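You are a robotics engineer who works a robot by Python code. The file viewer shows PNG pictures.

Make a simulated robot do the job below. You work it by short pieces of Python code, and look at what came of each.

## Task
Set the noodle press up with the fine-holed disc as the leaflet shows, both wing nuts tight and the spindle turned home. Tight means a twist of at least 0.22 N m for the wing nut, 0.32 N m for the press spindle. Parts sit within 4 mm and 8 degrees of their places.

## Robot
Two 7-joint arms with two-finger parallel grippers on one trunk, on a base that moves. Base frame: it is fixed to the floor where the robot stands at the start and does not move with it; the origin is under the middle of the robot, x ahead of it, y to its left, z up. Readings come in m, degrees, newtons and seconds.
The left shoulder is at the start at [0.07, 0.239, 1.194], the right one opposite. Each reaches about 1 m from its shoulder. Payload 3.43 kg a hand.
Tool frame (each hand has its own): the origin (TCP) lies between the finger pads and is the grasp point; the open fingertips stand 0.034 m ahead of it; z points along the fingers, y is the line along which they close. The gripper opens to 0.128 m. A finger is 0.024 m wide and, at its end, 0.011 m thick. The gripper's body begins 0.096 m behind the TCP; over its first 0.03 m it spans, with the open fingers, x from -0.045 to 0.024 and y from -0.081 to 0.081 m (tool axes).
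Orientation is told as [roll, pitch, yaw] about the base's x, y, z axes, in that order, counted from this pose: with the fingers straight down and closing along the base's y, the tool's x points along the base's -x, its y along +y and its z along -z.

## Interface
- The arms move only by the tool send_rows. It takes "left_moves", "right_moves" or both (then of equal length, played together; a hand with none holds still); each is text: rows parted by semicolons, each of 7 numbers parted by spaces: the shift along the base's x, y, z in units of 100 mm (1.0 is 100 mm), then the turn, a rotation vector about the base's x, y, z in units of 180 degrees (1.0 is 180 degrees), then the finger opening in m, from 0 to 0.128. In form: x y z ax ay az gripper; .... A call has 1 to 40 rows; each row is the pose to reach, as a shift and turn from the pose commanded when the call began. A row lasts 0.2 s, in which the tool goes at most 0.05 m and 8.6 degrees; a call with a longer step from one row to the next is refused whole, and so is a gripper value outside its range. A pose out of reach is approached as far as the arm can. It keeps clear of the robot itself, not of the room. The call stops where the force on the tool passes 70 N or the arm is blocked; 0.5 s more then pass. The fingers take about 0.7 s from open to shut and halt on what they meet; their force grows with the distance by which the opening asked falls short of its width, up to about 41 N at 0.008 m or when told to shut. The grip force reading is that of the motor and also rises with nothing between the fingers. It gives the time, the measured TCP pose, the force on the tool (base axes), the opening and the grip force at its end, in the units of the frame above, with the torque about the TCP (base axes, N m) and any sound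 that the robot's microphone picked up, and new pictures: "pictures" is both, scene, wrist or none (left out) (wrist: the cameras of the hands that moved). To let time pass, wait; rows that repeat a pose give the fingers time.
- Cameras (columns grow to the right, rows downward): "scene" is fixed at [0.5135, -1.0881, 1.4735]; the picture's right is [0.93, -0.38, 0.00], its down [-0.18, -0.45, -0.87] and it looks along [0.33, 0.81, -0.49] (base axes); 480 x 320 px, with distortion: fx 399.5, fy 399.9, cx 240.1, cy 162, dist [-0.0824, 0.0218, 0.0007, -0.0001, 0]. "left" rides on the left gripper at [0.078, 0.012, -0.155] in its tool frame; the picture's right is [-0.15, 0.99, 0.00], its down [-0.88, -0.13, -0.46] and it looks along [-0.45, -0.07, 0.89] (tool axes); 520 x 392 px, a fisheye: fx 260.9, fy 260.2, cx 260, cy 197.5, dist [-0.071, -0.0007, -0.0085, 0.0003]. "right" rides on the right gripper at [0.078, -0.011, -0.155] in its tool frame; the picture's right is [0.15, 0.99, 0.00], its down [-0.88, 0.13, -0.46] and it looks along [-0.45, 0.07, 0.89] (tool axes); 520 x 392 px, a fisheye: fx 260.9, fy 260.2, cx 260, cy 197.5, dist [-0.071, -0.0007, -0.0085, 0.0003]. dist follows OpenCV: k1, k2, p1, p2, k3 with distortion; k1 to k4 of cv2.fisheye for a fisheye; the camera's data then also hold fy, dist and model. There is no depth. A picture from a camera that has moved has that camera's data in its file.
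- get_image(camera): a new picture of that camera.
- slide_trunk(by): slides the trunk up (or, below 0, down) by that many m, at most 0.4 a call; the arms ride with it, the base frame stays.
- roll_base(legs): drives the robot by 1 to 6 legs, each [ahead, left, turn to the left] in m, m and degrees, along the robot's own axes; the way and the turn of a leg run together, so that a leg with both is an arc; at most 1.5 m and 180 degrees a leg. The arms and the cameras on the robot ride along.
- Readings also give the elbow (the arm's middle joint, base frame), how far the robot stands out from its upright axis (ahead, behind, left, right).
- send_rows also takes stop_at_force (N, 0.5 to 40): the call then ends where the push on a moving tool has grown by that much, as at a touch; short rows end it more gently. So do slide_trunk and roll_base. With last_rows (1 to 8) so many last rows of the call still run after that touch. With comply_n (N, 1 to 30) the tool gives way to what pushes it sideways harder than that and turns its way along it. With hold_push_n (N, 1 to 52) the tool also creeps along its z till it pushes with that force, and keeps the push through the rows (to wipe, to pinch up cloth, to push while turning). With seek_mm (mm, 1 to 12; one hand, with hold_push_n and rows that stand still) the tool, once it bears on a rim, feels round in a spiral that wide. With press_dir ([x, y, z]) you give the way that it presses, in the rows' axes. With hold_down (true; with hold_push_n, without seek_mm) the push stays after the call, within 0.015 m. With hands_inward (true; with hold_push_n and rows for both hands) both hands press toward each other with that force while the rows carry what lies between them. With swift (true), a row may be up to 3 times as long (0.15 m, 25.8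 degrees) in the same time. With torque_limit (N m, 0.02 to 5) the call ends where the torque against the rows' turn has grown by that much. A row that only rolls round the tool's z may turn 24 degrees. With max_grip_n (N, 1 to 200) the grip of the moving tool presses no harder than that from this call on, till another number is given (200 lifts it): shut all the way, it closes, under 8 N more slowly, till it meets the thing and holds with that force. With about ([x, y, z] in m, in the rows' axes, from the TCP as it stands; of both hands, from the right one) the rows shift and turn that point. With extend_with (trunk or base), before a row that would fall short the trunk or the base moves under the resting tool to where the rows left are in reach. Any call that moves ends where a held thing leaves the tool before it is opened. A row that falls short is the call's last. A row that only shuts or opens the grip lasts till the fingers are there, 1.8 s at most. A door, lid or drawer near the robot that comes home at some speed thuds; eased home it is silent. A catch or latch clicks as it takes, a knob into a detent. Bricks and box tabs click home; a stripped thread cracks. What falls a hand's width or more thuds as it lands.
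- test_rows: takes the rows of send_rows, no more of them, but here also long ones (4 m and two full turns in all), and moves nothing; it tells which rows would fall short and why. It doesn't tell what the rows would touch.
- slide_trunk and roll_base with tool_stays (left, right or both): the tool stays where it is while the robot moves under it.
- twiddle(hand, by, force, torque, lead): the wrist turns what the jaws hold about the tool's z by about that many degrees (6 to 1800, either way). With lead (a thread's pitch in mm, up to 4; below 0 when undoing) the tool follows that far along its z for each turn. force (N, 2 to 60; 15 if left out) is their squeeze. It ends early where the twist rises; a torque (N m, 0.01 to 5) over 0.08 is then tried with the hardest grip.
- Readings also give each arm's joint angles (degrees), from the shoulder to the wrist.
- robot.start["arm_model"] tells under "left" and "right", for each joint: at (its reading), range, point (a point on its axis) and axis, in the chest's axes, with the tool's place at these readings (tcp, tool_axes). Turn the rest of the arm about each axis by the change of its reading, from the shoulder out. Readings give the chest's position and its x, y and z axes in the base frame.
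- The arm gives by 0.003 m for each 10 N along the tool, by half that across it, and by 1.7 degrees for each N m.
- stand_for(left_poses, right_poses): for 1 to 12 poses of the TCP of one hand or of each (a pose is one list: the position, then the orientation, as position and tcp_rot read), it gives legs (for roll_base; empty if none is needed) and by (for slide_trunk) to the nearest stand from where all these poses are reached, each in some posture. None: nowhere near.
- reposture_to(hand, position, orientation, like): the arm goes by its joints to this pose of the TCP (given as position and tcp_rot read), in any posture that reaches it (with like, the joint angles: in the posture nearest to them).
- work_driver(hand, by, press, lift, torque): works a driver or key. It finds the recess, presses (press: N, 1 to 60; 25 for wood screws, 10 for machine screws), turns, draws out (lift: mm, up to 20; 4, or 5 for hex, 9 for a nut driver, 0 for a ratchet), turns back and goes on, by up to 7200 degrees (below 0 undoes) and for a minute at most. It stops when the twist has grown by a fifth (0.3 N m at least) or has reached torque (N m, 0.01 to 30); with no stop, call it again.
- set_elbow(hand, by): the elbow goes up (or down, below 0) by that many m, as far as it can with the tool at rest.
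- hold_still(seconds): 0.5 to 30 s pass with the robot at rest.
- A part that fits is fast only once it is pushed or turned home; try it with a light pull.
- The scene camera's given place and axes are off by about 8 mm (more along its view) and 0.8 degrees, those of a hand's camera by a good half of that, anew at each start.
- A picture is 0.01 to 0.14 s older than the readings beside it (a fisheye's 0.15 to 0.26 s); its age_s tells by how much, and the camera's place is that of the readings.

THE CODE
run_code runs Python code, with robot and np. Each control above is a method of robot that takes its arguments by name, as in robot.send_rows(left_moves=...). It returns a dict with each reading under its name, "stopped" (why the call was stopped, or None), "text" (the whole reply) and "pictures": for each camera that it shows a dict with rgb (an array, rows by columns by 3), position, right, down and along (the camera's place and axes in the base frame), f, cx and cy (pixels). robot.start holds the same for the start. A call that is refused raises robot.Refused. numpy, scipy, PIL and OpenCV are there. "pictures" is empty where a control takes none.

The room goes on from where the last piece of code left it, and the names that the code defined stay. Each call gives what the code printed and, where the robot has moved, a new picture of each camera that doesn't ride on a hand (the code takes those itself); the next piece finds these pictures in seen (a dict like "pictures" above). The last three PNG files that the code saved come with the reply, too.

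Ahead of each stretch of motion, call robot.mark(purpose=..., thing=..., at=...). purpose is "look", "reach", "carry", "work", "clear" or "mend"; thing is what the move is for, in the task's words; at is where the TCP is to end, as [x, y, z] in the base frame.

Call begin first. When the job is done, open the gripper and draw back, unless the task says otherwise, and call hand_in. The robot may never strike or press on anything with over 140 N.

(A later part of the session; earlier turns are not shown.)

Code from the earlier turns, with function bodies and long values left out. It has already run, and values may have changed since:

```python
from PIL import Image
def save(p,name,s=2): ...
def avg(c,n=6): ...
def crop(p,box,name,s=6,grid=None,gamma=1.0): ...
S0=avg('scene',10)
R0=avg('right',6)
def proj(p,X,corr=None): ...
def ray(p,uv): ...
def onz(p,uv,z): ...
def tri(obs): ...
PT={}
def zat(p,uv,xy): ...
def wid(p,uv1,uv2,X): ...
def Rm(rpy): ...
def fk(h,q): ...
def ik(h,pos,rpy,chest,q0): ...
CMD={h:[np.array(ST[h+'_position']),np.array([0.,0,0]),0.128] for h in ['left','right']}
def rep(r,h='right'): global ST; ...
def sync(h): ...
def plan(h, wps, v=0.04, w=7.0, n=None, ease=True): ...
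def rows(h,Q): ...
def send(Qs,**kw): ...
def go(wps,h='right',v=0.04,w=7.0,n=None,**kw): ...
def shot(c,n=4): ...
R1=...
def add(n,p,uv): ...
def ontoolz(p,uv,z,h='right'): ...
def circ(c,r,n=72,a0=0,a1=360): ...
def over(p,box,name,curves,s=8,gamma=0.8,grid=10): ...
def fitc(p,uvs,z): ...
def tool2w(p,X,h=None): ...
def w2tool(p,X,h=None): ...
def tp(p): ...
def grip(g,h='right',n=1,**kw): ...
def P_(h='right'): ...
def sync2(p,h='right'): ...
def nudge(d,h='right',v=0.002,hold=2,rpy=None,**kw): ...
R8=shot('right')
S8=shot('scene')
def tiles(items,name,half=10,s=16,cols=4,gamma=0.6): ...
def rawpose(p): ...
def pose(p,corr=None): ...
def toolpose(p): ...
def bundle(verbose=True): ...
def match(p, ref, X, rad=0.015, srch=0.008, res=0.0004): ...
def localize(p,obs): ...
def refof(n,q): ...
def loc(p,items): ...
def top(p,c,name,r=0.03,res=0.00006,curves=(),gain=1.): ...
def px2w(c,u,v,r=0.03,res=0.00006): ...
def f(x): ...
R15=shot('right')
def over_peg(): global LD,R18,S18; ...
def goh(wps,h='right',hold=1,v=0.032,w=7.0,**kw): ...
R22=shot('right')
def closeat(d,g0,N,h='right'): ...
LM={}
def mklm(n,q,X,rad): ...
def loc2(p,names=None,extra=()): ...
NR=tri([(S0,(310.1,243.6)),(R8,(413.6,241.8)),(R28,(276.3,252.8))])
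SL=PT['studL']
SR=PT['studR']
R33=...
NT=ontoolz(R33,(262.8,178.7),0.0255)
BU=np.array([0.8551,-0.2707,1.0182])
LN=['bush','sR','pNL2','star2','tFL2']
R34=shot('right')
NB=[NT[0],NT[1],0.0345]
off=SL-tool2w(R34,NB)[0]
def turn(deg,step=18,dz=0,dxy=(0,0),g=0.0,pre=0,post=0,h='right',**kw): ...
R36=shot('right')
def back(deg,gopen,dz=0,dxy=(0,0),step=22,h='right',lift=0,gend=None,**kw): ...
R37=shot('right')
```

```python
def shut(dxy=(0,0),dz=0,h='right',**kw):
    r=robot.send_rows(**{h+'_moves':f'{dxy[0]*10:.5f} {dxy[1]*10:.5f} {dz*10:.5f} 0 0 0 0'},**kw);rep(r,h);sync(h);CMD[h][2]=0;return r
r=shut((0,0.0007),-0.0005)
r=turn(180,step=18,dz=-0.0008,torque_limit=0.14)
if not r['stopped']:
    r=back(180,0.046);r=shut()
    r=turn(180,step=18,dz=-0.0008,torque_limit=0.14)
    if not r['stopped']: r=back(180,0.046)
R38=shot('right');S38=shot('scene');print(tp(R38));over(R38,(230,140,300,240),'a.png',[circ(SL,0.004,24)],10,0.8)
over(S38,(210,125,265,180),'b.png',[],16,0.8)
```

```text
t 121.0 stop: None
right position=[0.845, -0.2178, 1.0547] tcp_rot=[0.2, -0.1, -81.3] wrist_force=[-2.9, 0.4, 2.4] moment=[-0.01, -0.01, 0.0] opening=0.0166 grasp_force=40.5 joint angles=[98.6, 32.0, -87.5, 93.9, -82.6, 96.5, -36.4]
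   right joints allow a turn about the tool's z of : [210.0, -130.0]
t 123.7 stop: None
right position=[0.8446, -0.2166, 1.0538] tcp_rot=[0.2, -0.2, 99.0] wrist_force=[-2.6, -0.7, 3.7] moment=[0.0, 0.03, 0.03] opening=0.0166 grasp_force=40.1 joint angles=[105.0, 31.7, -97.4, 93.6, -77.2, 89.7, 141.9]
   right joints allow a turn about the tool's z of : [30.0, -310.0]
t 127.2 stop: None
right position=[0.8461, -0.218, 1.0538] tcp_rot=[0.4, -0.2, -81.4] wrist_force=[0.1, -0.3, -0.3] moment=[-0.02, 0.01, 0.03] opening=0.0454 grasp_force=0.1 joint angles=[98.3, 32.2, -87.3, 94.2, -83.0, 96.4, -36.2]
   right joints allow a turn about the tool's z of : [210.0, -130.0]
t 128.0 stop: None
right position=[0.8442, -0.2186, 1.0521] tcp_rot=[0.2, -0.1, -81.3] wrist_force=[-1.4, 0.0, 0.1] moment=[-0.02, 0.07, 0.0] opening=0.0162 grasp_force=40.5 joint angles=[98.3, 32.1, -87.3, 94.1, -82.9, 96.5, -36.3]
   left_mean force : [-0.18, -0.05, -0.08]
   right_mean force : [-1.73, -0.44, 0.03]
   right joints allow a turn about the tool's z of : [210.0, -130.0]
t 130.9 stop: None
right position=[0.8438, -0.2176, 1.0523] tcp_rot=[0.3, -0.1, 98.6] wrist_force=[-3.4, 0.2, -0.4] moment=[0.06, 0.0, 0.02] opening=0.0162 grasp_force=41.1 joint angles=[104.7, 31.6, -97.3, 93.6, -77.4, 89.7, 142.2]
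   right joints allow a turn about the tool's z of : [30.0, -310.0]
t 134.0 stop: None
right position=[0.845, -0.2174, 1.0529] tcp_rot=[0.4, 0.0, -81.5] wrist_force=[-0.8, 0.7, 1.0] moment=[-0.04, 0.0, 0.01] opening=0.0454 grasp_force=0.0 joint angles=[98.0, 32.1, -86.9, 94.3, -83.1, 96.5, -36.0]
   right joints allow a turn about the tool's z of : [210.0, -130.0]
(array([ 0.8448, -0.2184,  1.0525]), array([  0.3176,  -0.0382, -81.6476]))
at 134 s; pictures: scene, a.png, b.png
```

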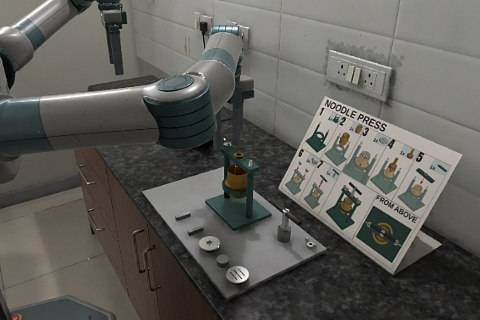

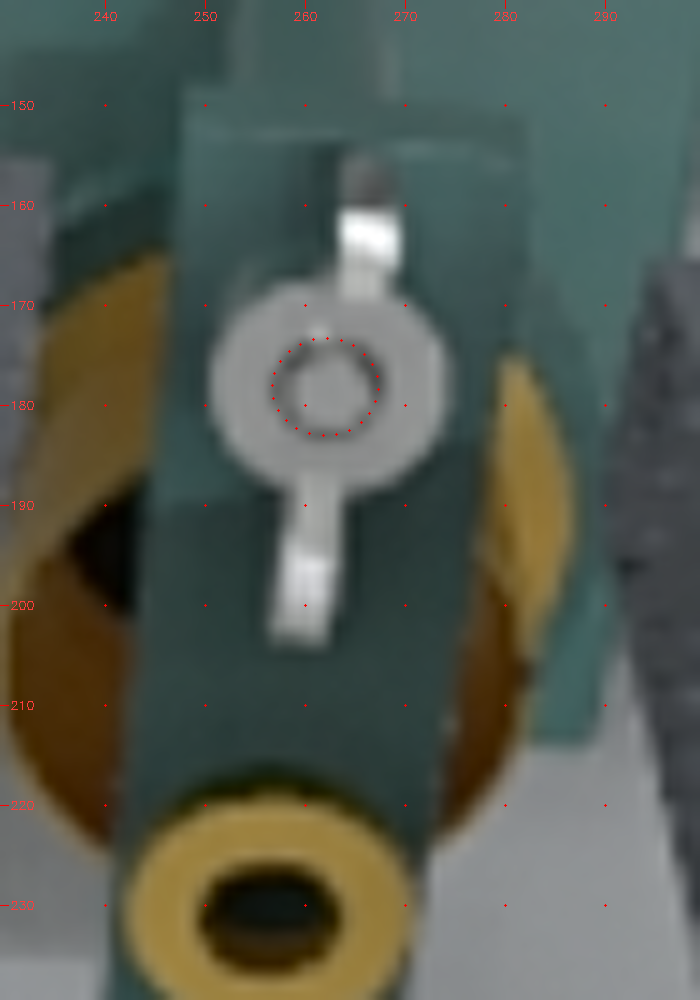

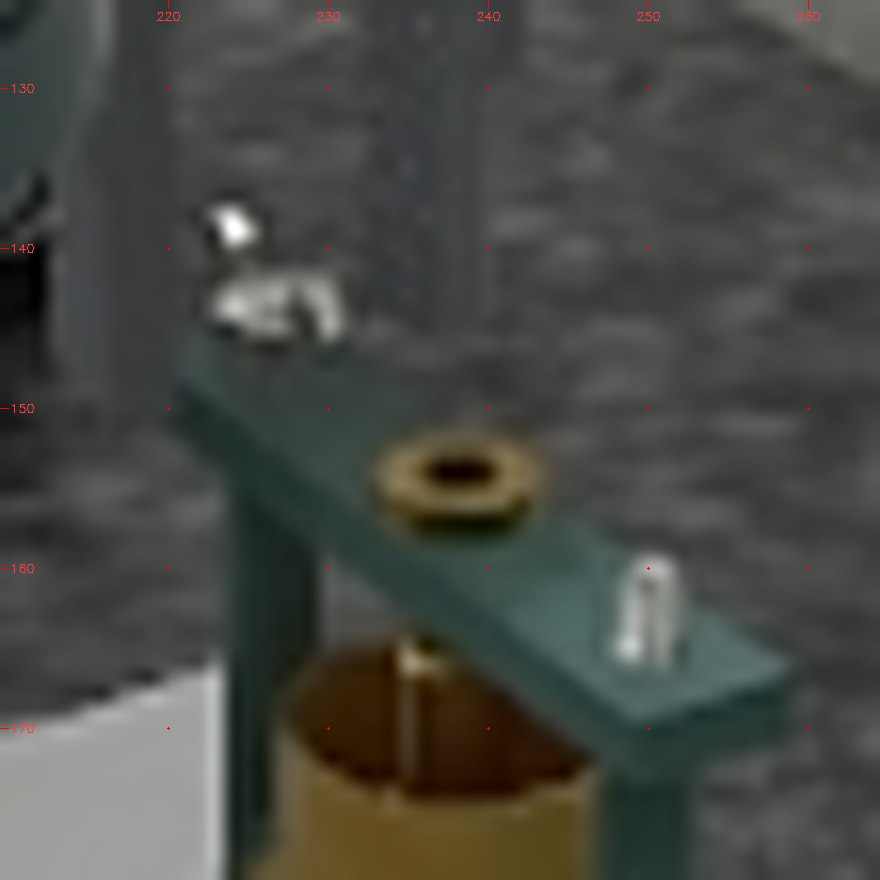

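```python
for k in range(4):
    r=shut((-0.0006,0) if k==0 else (0,0))
    r=turn(180,step=15,dz=-0.0008,torque_limit=0.14)
    if r['stopped'] or abs(r['right_moment'][2])>0.1 or abs(r['right_wrist_force'][2])>10: break
    r=back(180,0.046)
R38=shot('right');S38=shot('scene');print(tp(R38));over(R38,(230,140,300,240),'a.png',[circ(SL,0.004,24)],10,0.8)
over(S38,(210,125,265,180),'b.png',[],16,0.8)
```

```text
t 134.7 stop: None
right position=[0.8448, -0.2174, 1.0528] tcp_rot=[0.3, 0.0, -81.5] wrist_force=[-0.1, -0.2, -0.4] moment=[-0.01, 0.02, -0.02] opening=0.0167 grasp_force=40.7 joint angles=[98.0, 32.1, -87.0, 94.2, -83.0, 96.6, -36.0]
   right joints allow a turn about the tool's z of : [210.0, -130.0]
t 137.9 stop: None
right position=[0.8444, -0.2165, 1.051] tcp_rot=[0.2, -0.1, 98.5] wrist_force=[1.1, 0.7, 3.6] moment=[0.0, -0.04, 0.05] opening=0.0167 grasp_force=41.3 joint angles=[104.1, 31.9, -96.3, 93.8, -77.9, 90.4, 142.6]
   right joints allow a turn about the tool's z of : [30.0, -310.0]
t 141.0 stop: None
right position=[0.8446, -0.2187, 1.0501] tcp_rot=[0.3, -0.1, -81.3] wrist_force=[-0.2, -1.1, 0.0] moment=[0.02, 0.01, 0.0] opening=0.0452 grasp_force=0.0 joint angles=[98.0, 32.3, -87.1, 94.4, -83.2, 96.4, -36.2]
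   right joints allow a turn about the tool's z of : [210.0, -130.0]
t 141.8 stop: None
right position=[0.8443, -0.2184, 1.0502] tcp_rot=[0.4, -0.1, -81.4] wrist_force=[1.0, -0.3, -1.1] moment=[0.04, 0.0, -0.01] opening=0.0166 grasp_force=40.6 joint angles=[98.0, 32.3, -87.0, 94.4, -83.2, 96.5, -36.1]
   left_mean force : [0.06, 0.2, -0.07]
   right_mean force : [-0.17, 0.01, 0.11]
   right joints allow a turn about the tool's z of : [210.0, -130.0]
t 145.0 stop: None
right position=[0.8451, -0.2147, 1.0502] tcp_rot=[0.1, -0.2, 98.3] wrist_force=[-0.4, 3.3, 0.6] moment=[-0.04, 0.01, 0.05] opening=0.0166 grasp_force=40.9 joint angles=[104.3, 31.9, -96.8, 93.9, -77.8, 89.8, 142.8]
   right joints allow a turn about the tool's z of : [30.0, -310.0]
t 148.1 stop: None
right position=[0.8457, -0.2185, 1.0503] tcp_rot=[0.3, 0.2, -81.5] wrist_force=[-0.1, -0.8, -0.1] moment=[-0.01, -0.01, 0.01] opening=0.0456 grasp_force=0.1 joint angles=[97.8, 32.3, -86.9, 94.4, -83.2, 96.2, -36.0]
   right joints allow a turn about the tool's z of : [210.0, -130.0]
t 148.7 stop: None
right position=[0.8452, -0.2183, 1.0503] tcp_rot=[0.3, 0.1, -81.4] wrist_force=[-1.6, -0.2, 0.5] moment=[-0.05, 0.04, 0.03] opening=0.0164 grasp_force=41.5 joint angles=[97.9, 32.2, -86.9, 94.3, -83.1, 96.4, -36.1]
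   left_mean force : [-0.12, -0.38, 0.3]
   right_mean force : [-0.68, 0.19, 0.26]
   right joints allow a turn about the tool's z of : [210.0, -130.0]
t 151.9 stop: None
right position=[0.8442, -0.2176, 1.0491] tcp_rot=[0.1, 0.1, 98.7] wrist_force=[0.3, 0.3, -1.1] moment=[0.02, -0.02, 0.08] opening=0.0164 grasp_force=40.6 joint angles=[103.8, 31.9, -96.1, 94.0, -78.4, 90.5, 142.6]
   right joints allow a turn about the tool's z of : [30.0, -310.0]
t 155.0 stop: None
right position=[0.8456, -0.2176, 1.0503] tcp_rot=[0.3, -0.2, -81.3] wrist_force=[0.5, 0.1, -0.3] moment=[0.0, 0.04, -0.02] opening=0.0454 grasp_force=0.0 joint angles=[97.8, 32.1, -86.8, 94.3, -83.4, 96.6, -36.1]
   right joints allow a turn about the tool's z of : [210.0, -130.0]
t 155.8 stop: None
right position=[0.8455, -0.2172, 1.0502] tcp_rot=[0.1, -0.2, -81.3] wrist_force=[-2.0, -0.6, 0.0] moment=[0.0, 0.08, -0.01] opening=0.0167 grasp_force=40.5 joint angles=[97.7, 32.0, -86.8, 94.2, -83.3, 96.7, -36.2]
   left_mean force : [0.05, -0.37, 0.19]
   right_mean force : [-1.45, 0.06, 0.19]
   right joints allow a turn about the tool's z of : [210.0, -130.0]
t 159.0 stop: None
right position=[0.8453, -0.2178, 1.0489] tcp_rot=[0.3, -0.2, 98.8] wrist_force=[-1.5, 2.6, 1.8] moment=[0.03, -0.1, 0.04] opening=0.0167 grasp_force=41.0 joint angles=[103.8, 32.0, -96.2, 93.9, -78.2, 90.3, 142.2]
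   right joints allow a turn about the tool's z of : [30.0, -310.0]
t 162.1 stop: None
right position=[0.8438, -0.2172, 1.0481] tcp_rot=[0.3, -0.1, -81.6] wrist_force=[0.1, -0.5, -0.9] moment=[-0.03, 0.0, -0.04] opening=0.0456 grasp_force=0.1 joint angles=[97.7, 32.3, -86.9, 94.7, -83.4, 96.4, -35.7]
   right joints allow a turn about the tool's z of : [210.0, -130.0]
(array([ 0.8435, -0.2186,  1.049 ]), array([  0.3385,  -0.1294, -81.562 ]))
at 162 s; pictures: scene, a.png, b.png
```

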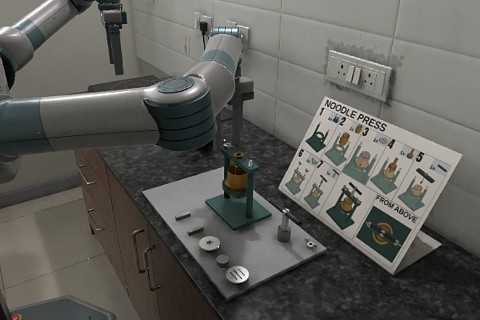

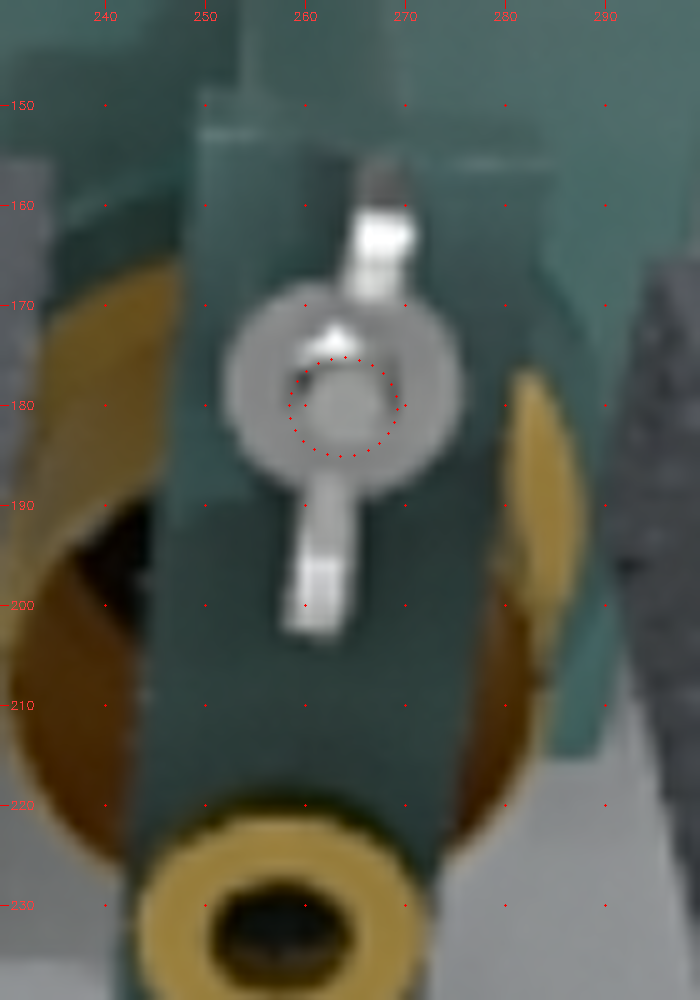

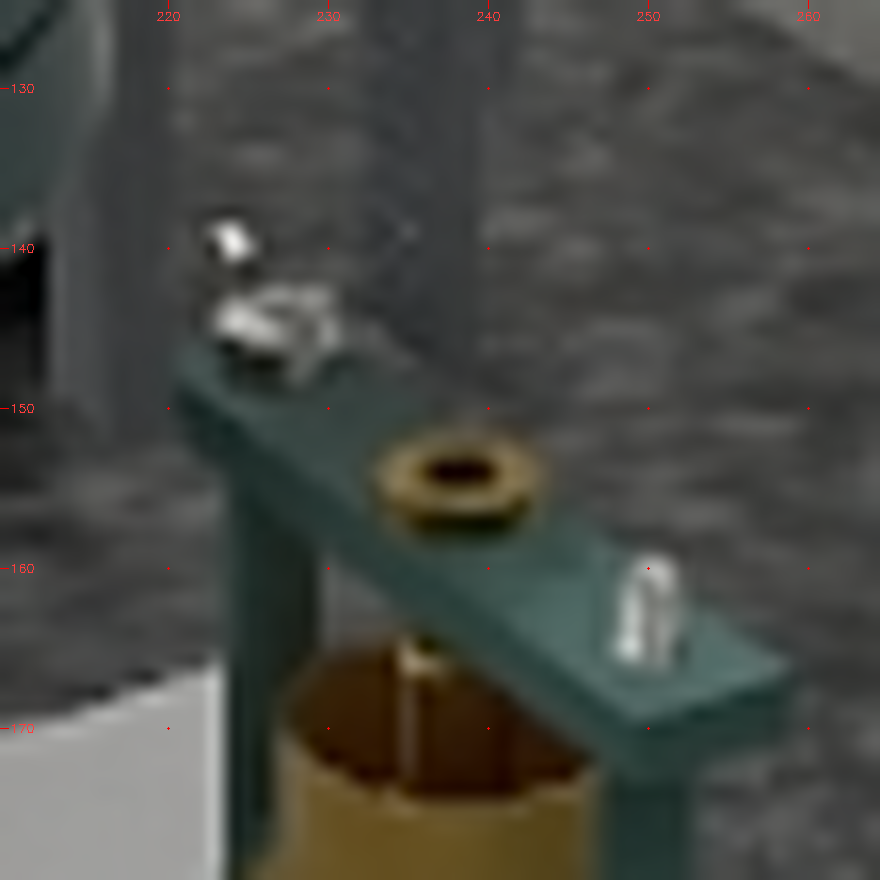

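```python
for k in range(3):
    r=shut(dz=0.0008 if k==0 else 0)
    r=turn(180,step=11,dz=-0.0007,torque_limit=0.14)
    if r['stopped'] or abs(r['right_moment'][2])>0.11 or abs(r['right_wrist_force'][2])>10: break
    r=back(180,0.046)
R38=shot('right');S38=shot('scene');print(tp(R38));over(R38,(230,140,300,240),'a.png',[circ(SL,0.004,24)],10,0.8)
over(S38,(200,125,280,235),'b.png',[[SR,PT['plateNL']]],9,0.8)
```

```text
t 162.9 stop: None
right position=[0.8454, -0.2201, 1.0483] tcp_rot=[0.3, -0.1, -81.6] wrist_force=[0.1, 0.2, 0.4] moment=[-0.01, -0.02, 0.03] opening=0.0167 grasp_force=41.0 joint angles=[97.7, 32.3, -86.9, 94.5, -83.4, 96.5, -35.8]
   right joints allow a turn about the tool's z of : [210.0, -130.0]
t 166.2 stop: stopped in row 13 (right hand): the torque grew by the amount asked; the commanded pose is now the measured one
right position=[0.844, -0.2181, 1.0484] tcp_rot=[0.2, -0.3, 161.7] wrist_force=[-1.1, 0.4, 0.1] moment=[-0.01, 0.09, -0.11] opening=0.0167 grasp_force=41.7 joint angles=[100.9, 32.0, -91.8, 94.0, -80.5, 93.3, 80.2]
   right joints allow a turn about the tool's z of : [90.0, -250.0]
   stopped in row 13 (right hand) : the torque grew by the amount asked; the commanded pose is now the measured one
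(array([ 0.8432, -0.218 ,  1.0495]), array([  0.1359,  -0.3722, 161.8181]))
at 166 s; pictures: scene, a.png, b.png
```

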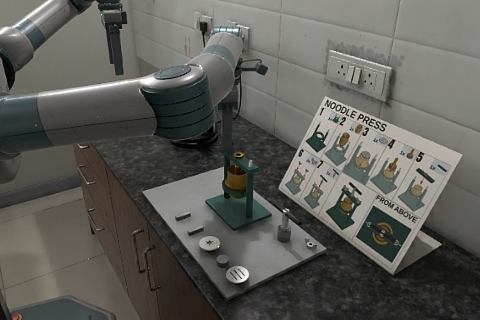

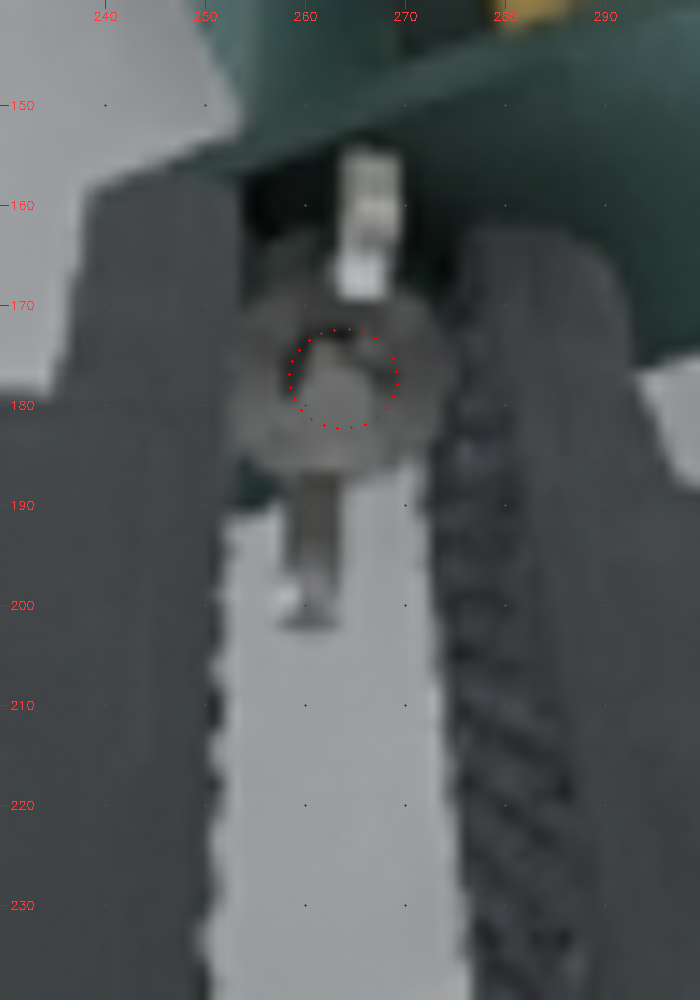

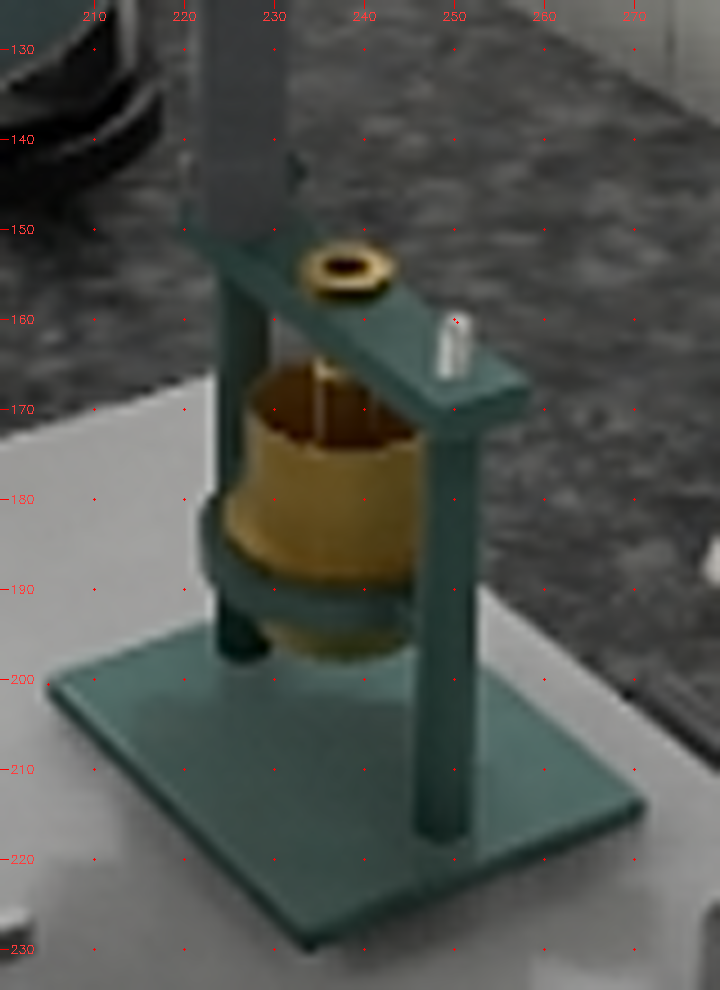

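```python
robot.mark(purpose='work',thing='tighten the first wing nut',at=[SL[0],SL[1],1.048])
r=turn(8,step=2,post=2,torque_limit=0.42)
S38b=shot('scene');d=dict(S38b);d['rgb']=128+3*(S38b['rgb']-S38['rgb']);over(d,(200,125,280,235),'c.png',[],6,1)
```

```text
t 167.7 stop: None
right position=[0.844, -0.2181, 1.0484] tcp_rot=[0.1, -0.3, 155.0] wrist_force=[0.5, 1.2, 0.6] moment=[0.09, -0.05, 0.15] opening=0.0167 grasp_force=41.2 joint angles=[101.0, 32.1, -92.0, 94.1, -80.3, 93.2, 86.9]
   left_mean force : [-0.03, 0.11, -0.2]
   right_mean force : [0.69, 0.43, 0.51]
   right joints allow a turn about the tool's z of : [90.0, -260.0]
at 168 s; pictures: scene, c.png
```

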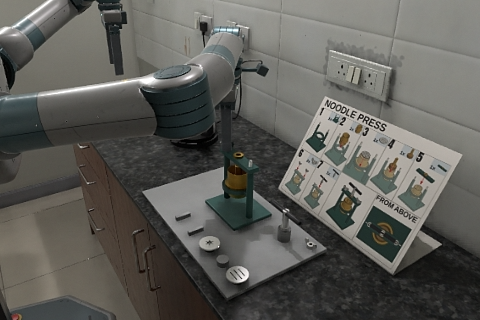

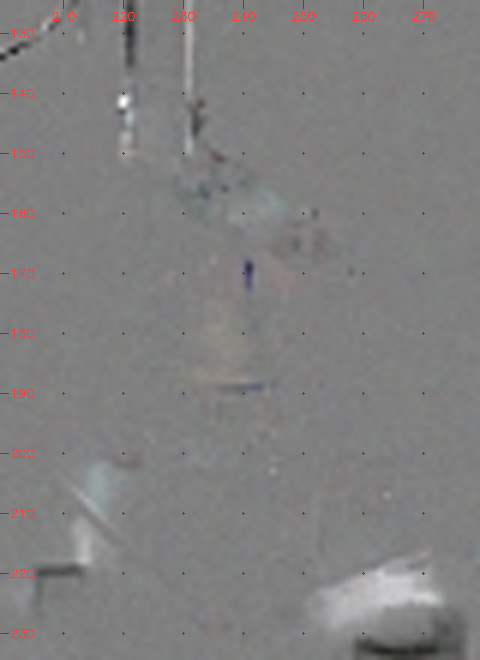

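```python
r=turn(30,step=3,post=1,torque_limit=0.2)
R39=shot('right');over(R39,(230,140,300,220),'a.png',[],10,0.8)
S38b=shot('scene');d=dict(S38b);d['rgb']=128+3*(S38b['rgb']-S38['rgb']);over(d,(200,125,280,235),'c.png',[],6,1)
```

```text
t 170.6 stop: None
right position=[0.8442, -0.2177, 1.0483] tcp_rot=[0.0, -0.1, 125.1] wrist_force=[0.5, 0.8, -0.2] moment=[-0.03, -0.02, 0.27] opening=0.0154 grasp_force=40.9 joint angles=[101.8, 32.1, -93.2, 94.3, -79.9, 92.2, 116.8]
   right joints allow a turn about the tool's z of : [60.0, -290.0]
at 171 s; pictures: scene, a.png, c.png
```

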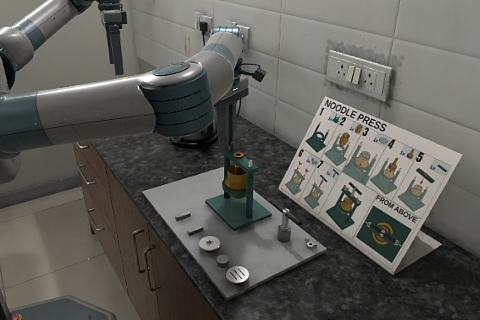

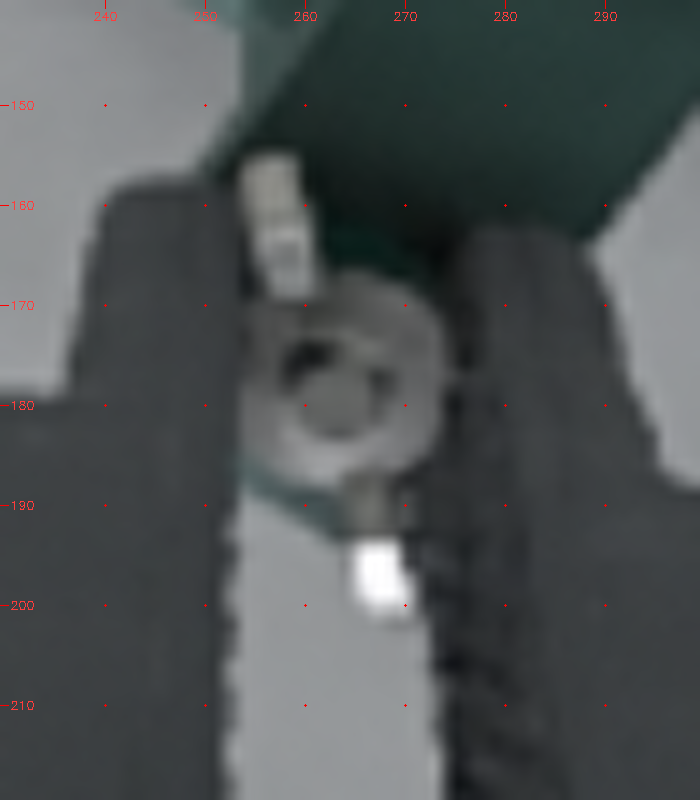

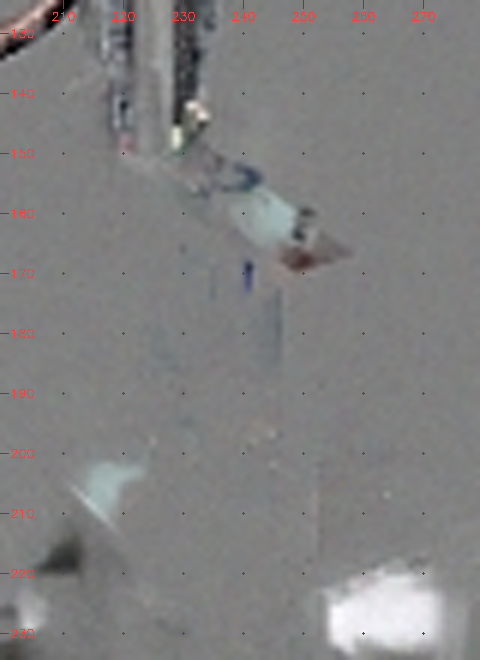

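```python
r=turn(5,step=1.25,post=2,torque_limit=0.12)
print([l for l in r['text'].split('\n') if 'sound' in l or 'heard' in l])
R40=shot('right');over(R40,(230,140,300,220),'a.png',[],10,0.8)
```

```text
t 172.9 stop: None
right position=[0.8443, -0.2178, 1.0483] tcp_rot=[0.0, 0.0, 120.3] wrist_force=[-0.4, 0.0, 0.6] moment=[0.07, 0.02, 0.24] opening=0.0155 grasp_force=41.2 joint angles=[101.9, 32.1, -93.4, 94.2, -79.8, 92.0, 121.6]
   left_mean force : [0.26, -0.23, -0.11]
   right_mean force : [0.38, -0.03, 0.72]
   right joints allow a turn about the tool's z of : [50.0, -290.0]
[]
at 173 s; pictures: scene, a.png
```

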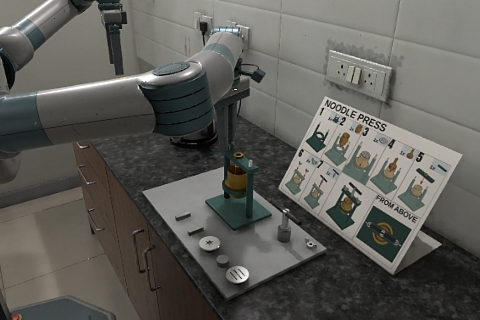

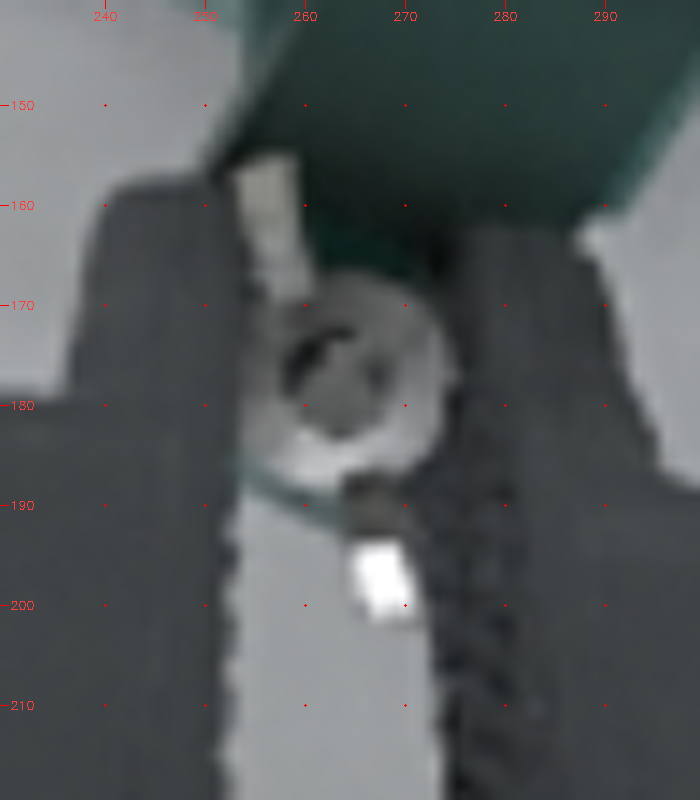

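```python
r=turn(14,step=2,post=1,torque_limit=0.16)
R40=shot('right');over(R40,(230,140,300,220),'a.png',[],10,0.8)
S38b=shot('scene');d=dict(S38b);d['rgb']=128+3*(S38b['rgb']-S38['rgb']);over(d,(200,125,280,235),'c.png',[],6,1)
```

```text
t 174.3 stop: stopped in row 3 (right hand): the torque grew by the amount asked; the commanded pose is now the measured one
right position=[0.8443, -0.2179, 1.0483] tcp_rot=[-0.2, -0.2, 116.8] wrist_force=[1.0, -0.2, 0.3] moment=[0.03, -0.04, 0.05] opening=0.0156 grasp_force=41.0 joint angles=[102.0, 32.1, -93.5, 94.3, -79.8, 91.9, 125.1]
   right joints allow a turn about the tool's z of : [50.0, -290.0]
   stopped in row 3 (right hand) : the torque grew by the amount asked; the commanded pose is now the measured one
at 174 s; pictures: scene, a.png, c.png
```

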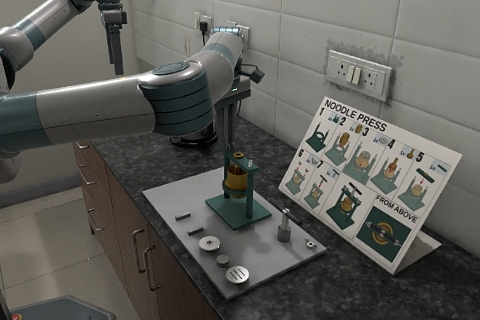

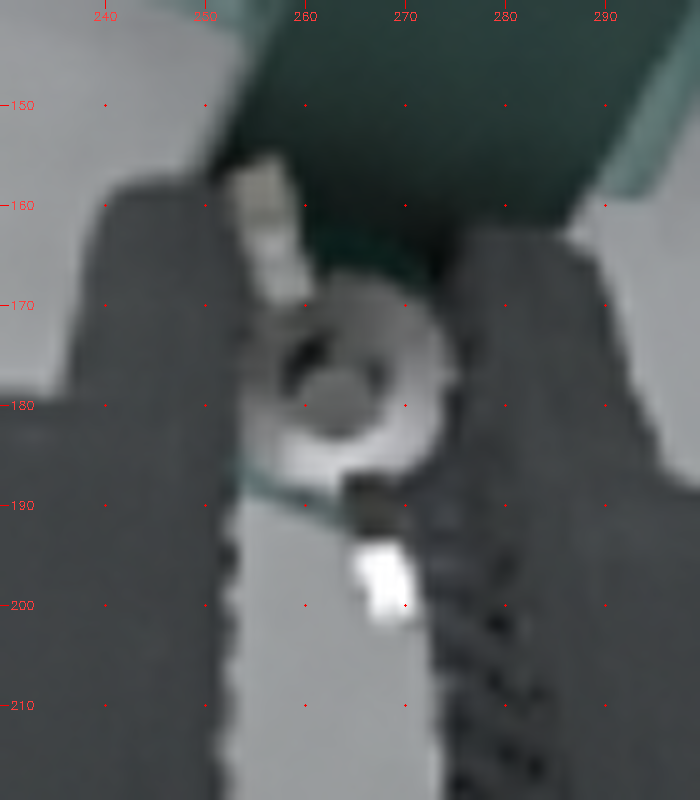

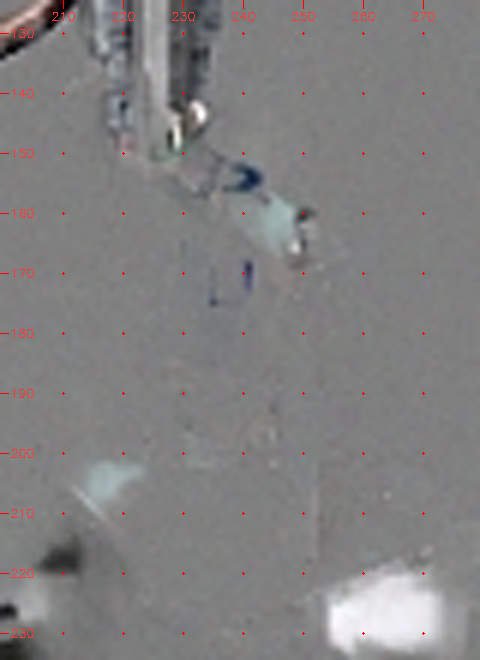

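```python
r=turn(12,step=1.2,torque_limit=0.30)
R41=shot('right');over(R41,(230,140,300,220),'a.png',[],10,0.8)
```

```text
t 175.3 stop: stopped in row 3 (right hand): the torque grew by the amount asked; the commanded pose is now the measured one
right position=[0.8444, -0.218, 1.0483] tcp_rot=[0.0, -0.1, 116.6] wrist_force=[0.8, 0.7, 0.6] moment=[0.03, 0.0, -0.07] opening=0.0155 grasp_force=41.1 joint angles=[102.0, 32.2, -93.4, 94.4, -79.9, 91.9, 125.3]
   right joints allow a turn about the tool's z of : [50.0, -290.0]
   stopped in row 3 (right hand) : the torque grew by the amount asked; the commanded pose is now the measured one
at 175 s; pictures: scene, a.png
```

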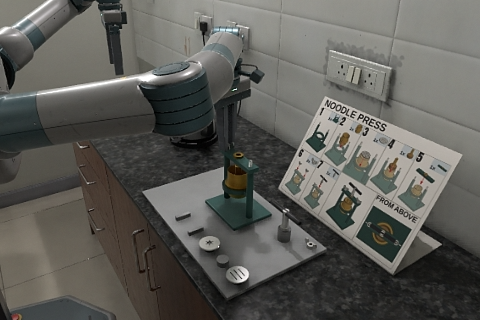

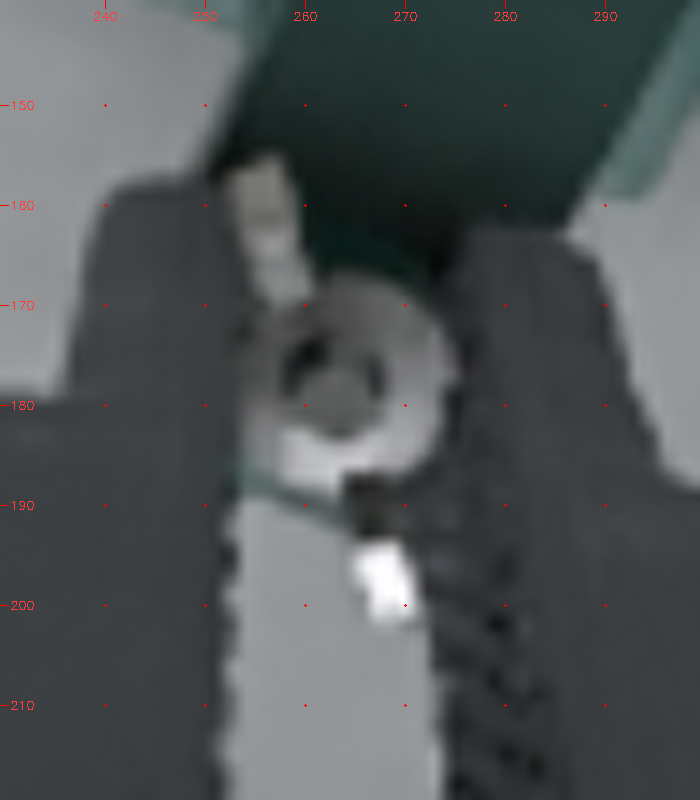

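```python
sp=tri([(S0,(285.4,209.8)),(R22,(378,206.5)),(R33,(125.5,200))]);print('sp',sp)
def w(p): return np.round(proj(p,sp)[0],1)
print([w(p) for p in (S0,R22,R33,R1,R8,R15)])
ims=[]
for q in [R22,R15,R8]:
    top(q,sp-[0,0,0.006],'/tmp/t.bmp',r=0.075,res=0.0003,curves=[circ(sp,0.055),circ(NR,0.009),[sp]],gain=1.5);ims.append(np.array(Image.open('/tmp/t.bmp')))
Image.fromarray(np.hstack(ims)).save('a.png')
# finger profile from the scene view
cur=[tool2w(R8,[[sx*0.012,sy*(0.031+t),z] for z in np.arange(-0.096,0.035,0.005)]) for sx,sy,t in [(-1,1,0.011),(-1,1,0.02),(1,1,0),(1,-1,0.011),(1,-1,0.02)]]
over(S8,(185,185,265,270),'b.png',cur,12,0.6)
cur=[tool2w(R0,[[sx*0.012,sy*(0.064+t),z] for z in np.arange(-0.096,0.035,0.005)]) for sx,sy,t in [(-1,1,0),(1,1,0),(1,-1,0.011),(-1,-1,0.011)]]
over(S0,(0,100,70,215),'c.png',cur,9,0.6)
```

```text
sp [ 0.9141 -0.4215  0.9346]
[array([285.6, 209.7]), array([378.3, 206.3]), array([125.4, 199.5]), array([335.5, 214.8]), array([448.9, 235.3]), array([297.8, 194.2])]
at 175 s; pictures: a.png, b.png, c.png
```

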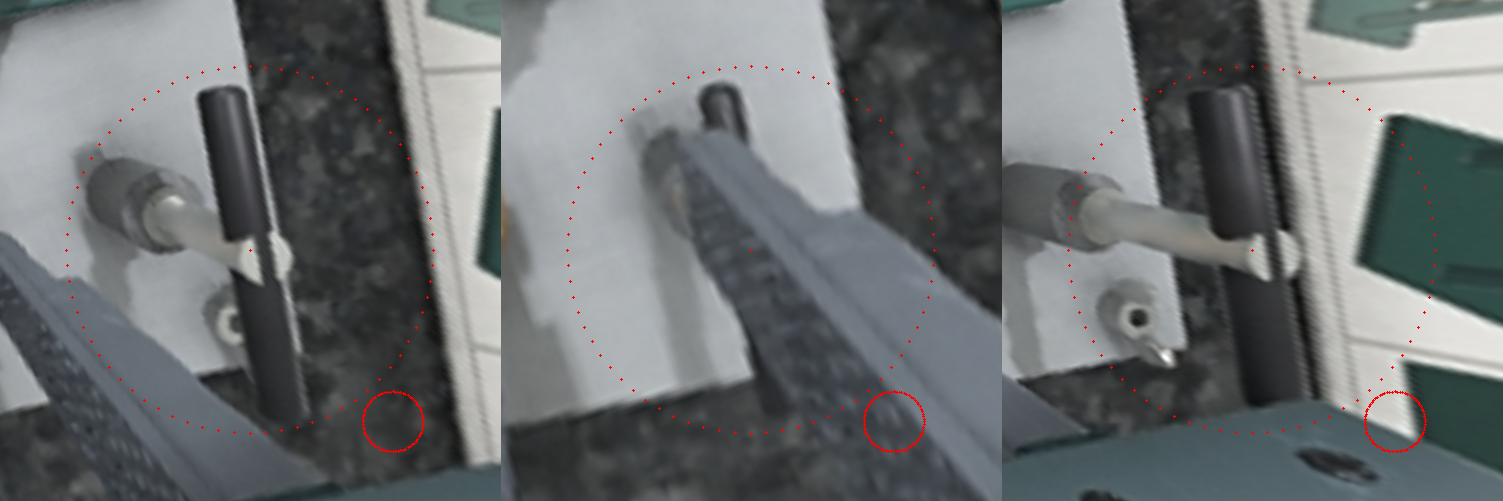

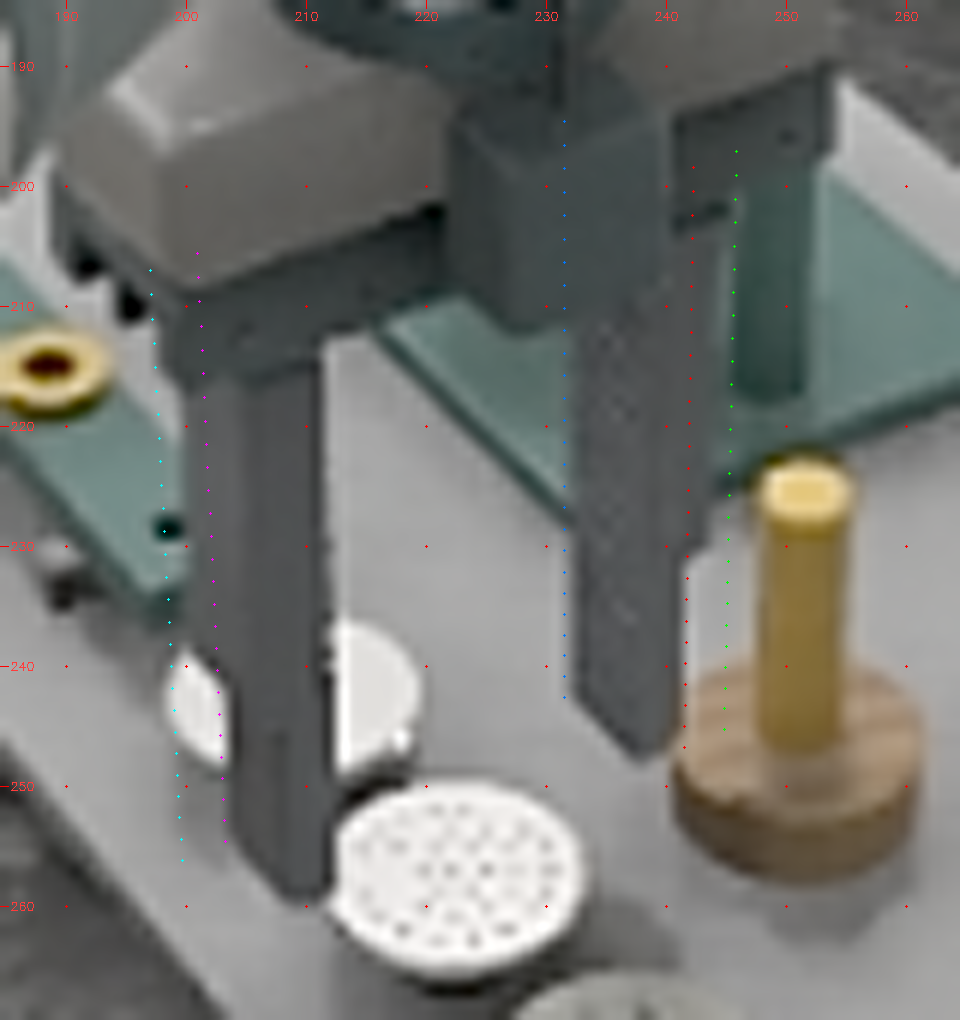

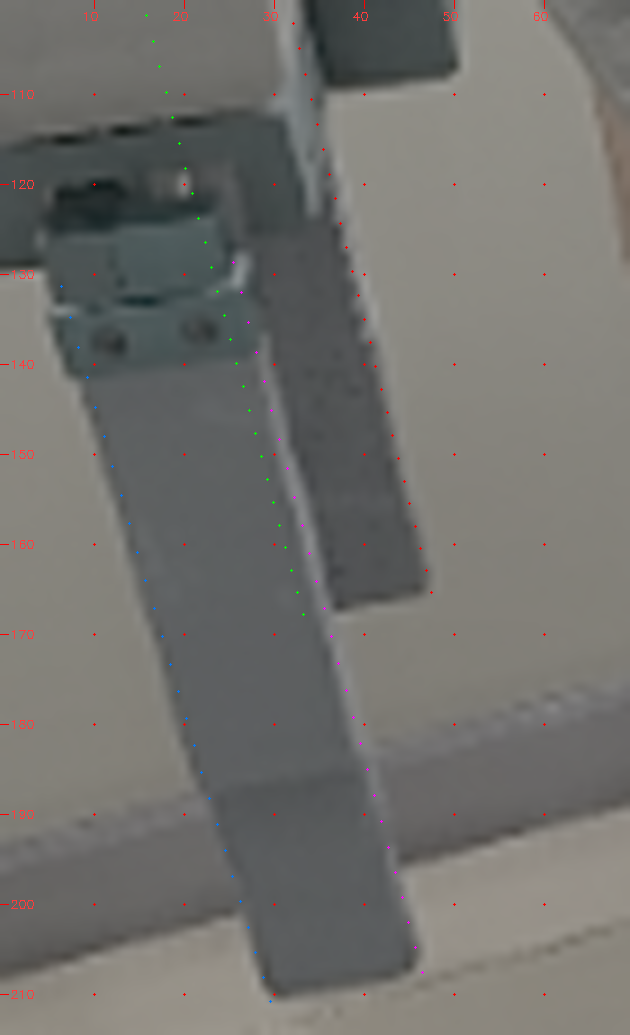

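```python
robot.mark(purpose='clear',thing='first wing nut',at=[SL[0],SL[1],1.10])
CMD['right']=[np.array([0.8443,-0.2182,1.0488]),np.array([0.,0,-243.4]),0.0]
r=grip(0.034)
NR=np.array([0.9562,-0.4735,0.8612])
robot.mark(purpose='reach',thing='second wing nut',at=[NR[0],NR[1],0.889])
wp=[([0.8443,-0.2182,1.095],None,None),([0.875,-0.29,1.11],[0,0,-175],None),([0.93,-0.42,1.08],[0,0,-95],0.03),([NR[0],NR[1],1.02],[0,0,-54.3],0.028),([NR[0],NR[1],0.985],None,None)]
Q=plan('right',wp,0.03,7.5);print(len(Q),robot.test_rows(right_moves=rows('right',Q))['text'])
r=goh(wp,v=0.03,w=7.5)
R42=shot('right');print(tp(R42));save(R42,'b.png')
over(R42,(190,90,320,220),'a.png',[circ(NR,0.009,36),[sp,PT['trayFR']],tool2w(R42,[[0.012,-0.014-t,z] for t in (0,.015) for z in np.arange(0.034,0.13,0.005)])],8)
```

```text
t 175.9 stop: None
right position=[0.8441, -0.2184, 1.0484] tcp_rot=[-0.1, -0.1, 116.7] wrist_force=[-0.4, -0.2, 0.0] moment=[-0.01, 0.0, -0.03] opening=0.0337 grasp_force=0.0 joint angles=[102.0, 32.2, -93.4, 94.3, -79.8, 92.0, 125.1]
   left_mean force : [0.04, 0.05, -0.17]
   right_mean force : [0.39, 0.21, 0.46]
   right joints allow a turn about the tool's z of : [50.0, -290.0]
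30 right hand would fall short: row 27, 28, 29, 30 (row 27: joint 3, 7 at its end (1 is at the shoulder); short by 0.003 m and 80.0 degrees; another posture of the arm reaches the last pose; with extend_with the robot looks for a place from which the rows are in reach)
t 183.4 stop: None
right position=[0.9561, -0.4703, 0.9841] tcp_rot=[-0.1, 0.3, -54.1] wrist_force=[0.3, 1.2, 0.1] moment=[-0.04, -0.03, 0.0] opening=0.0277 grasp_force=0.1 joint angles=[91.5, 41.0, -87.1, 61.2, -90.9, 93.9, -105.9]
   right joints allow a turn about the tool's z of : [280.0, -60.0]
(array([ 0.9538, -0.4718,  0.984 ]), array([ -0.1159,   0.1982, -54.1017]))
at 183 s; pictures: scene, b.png, a.png
```

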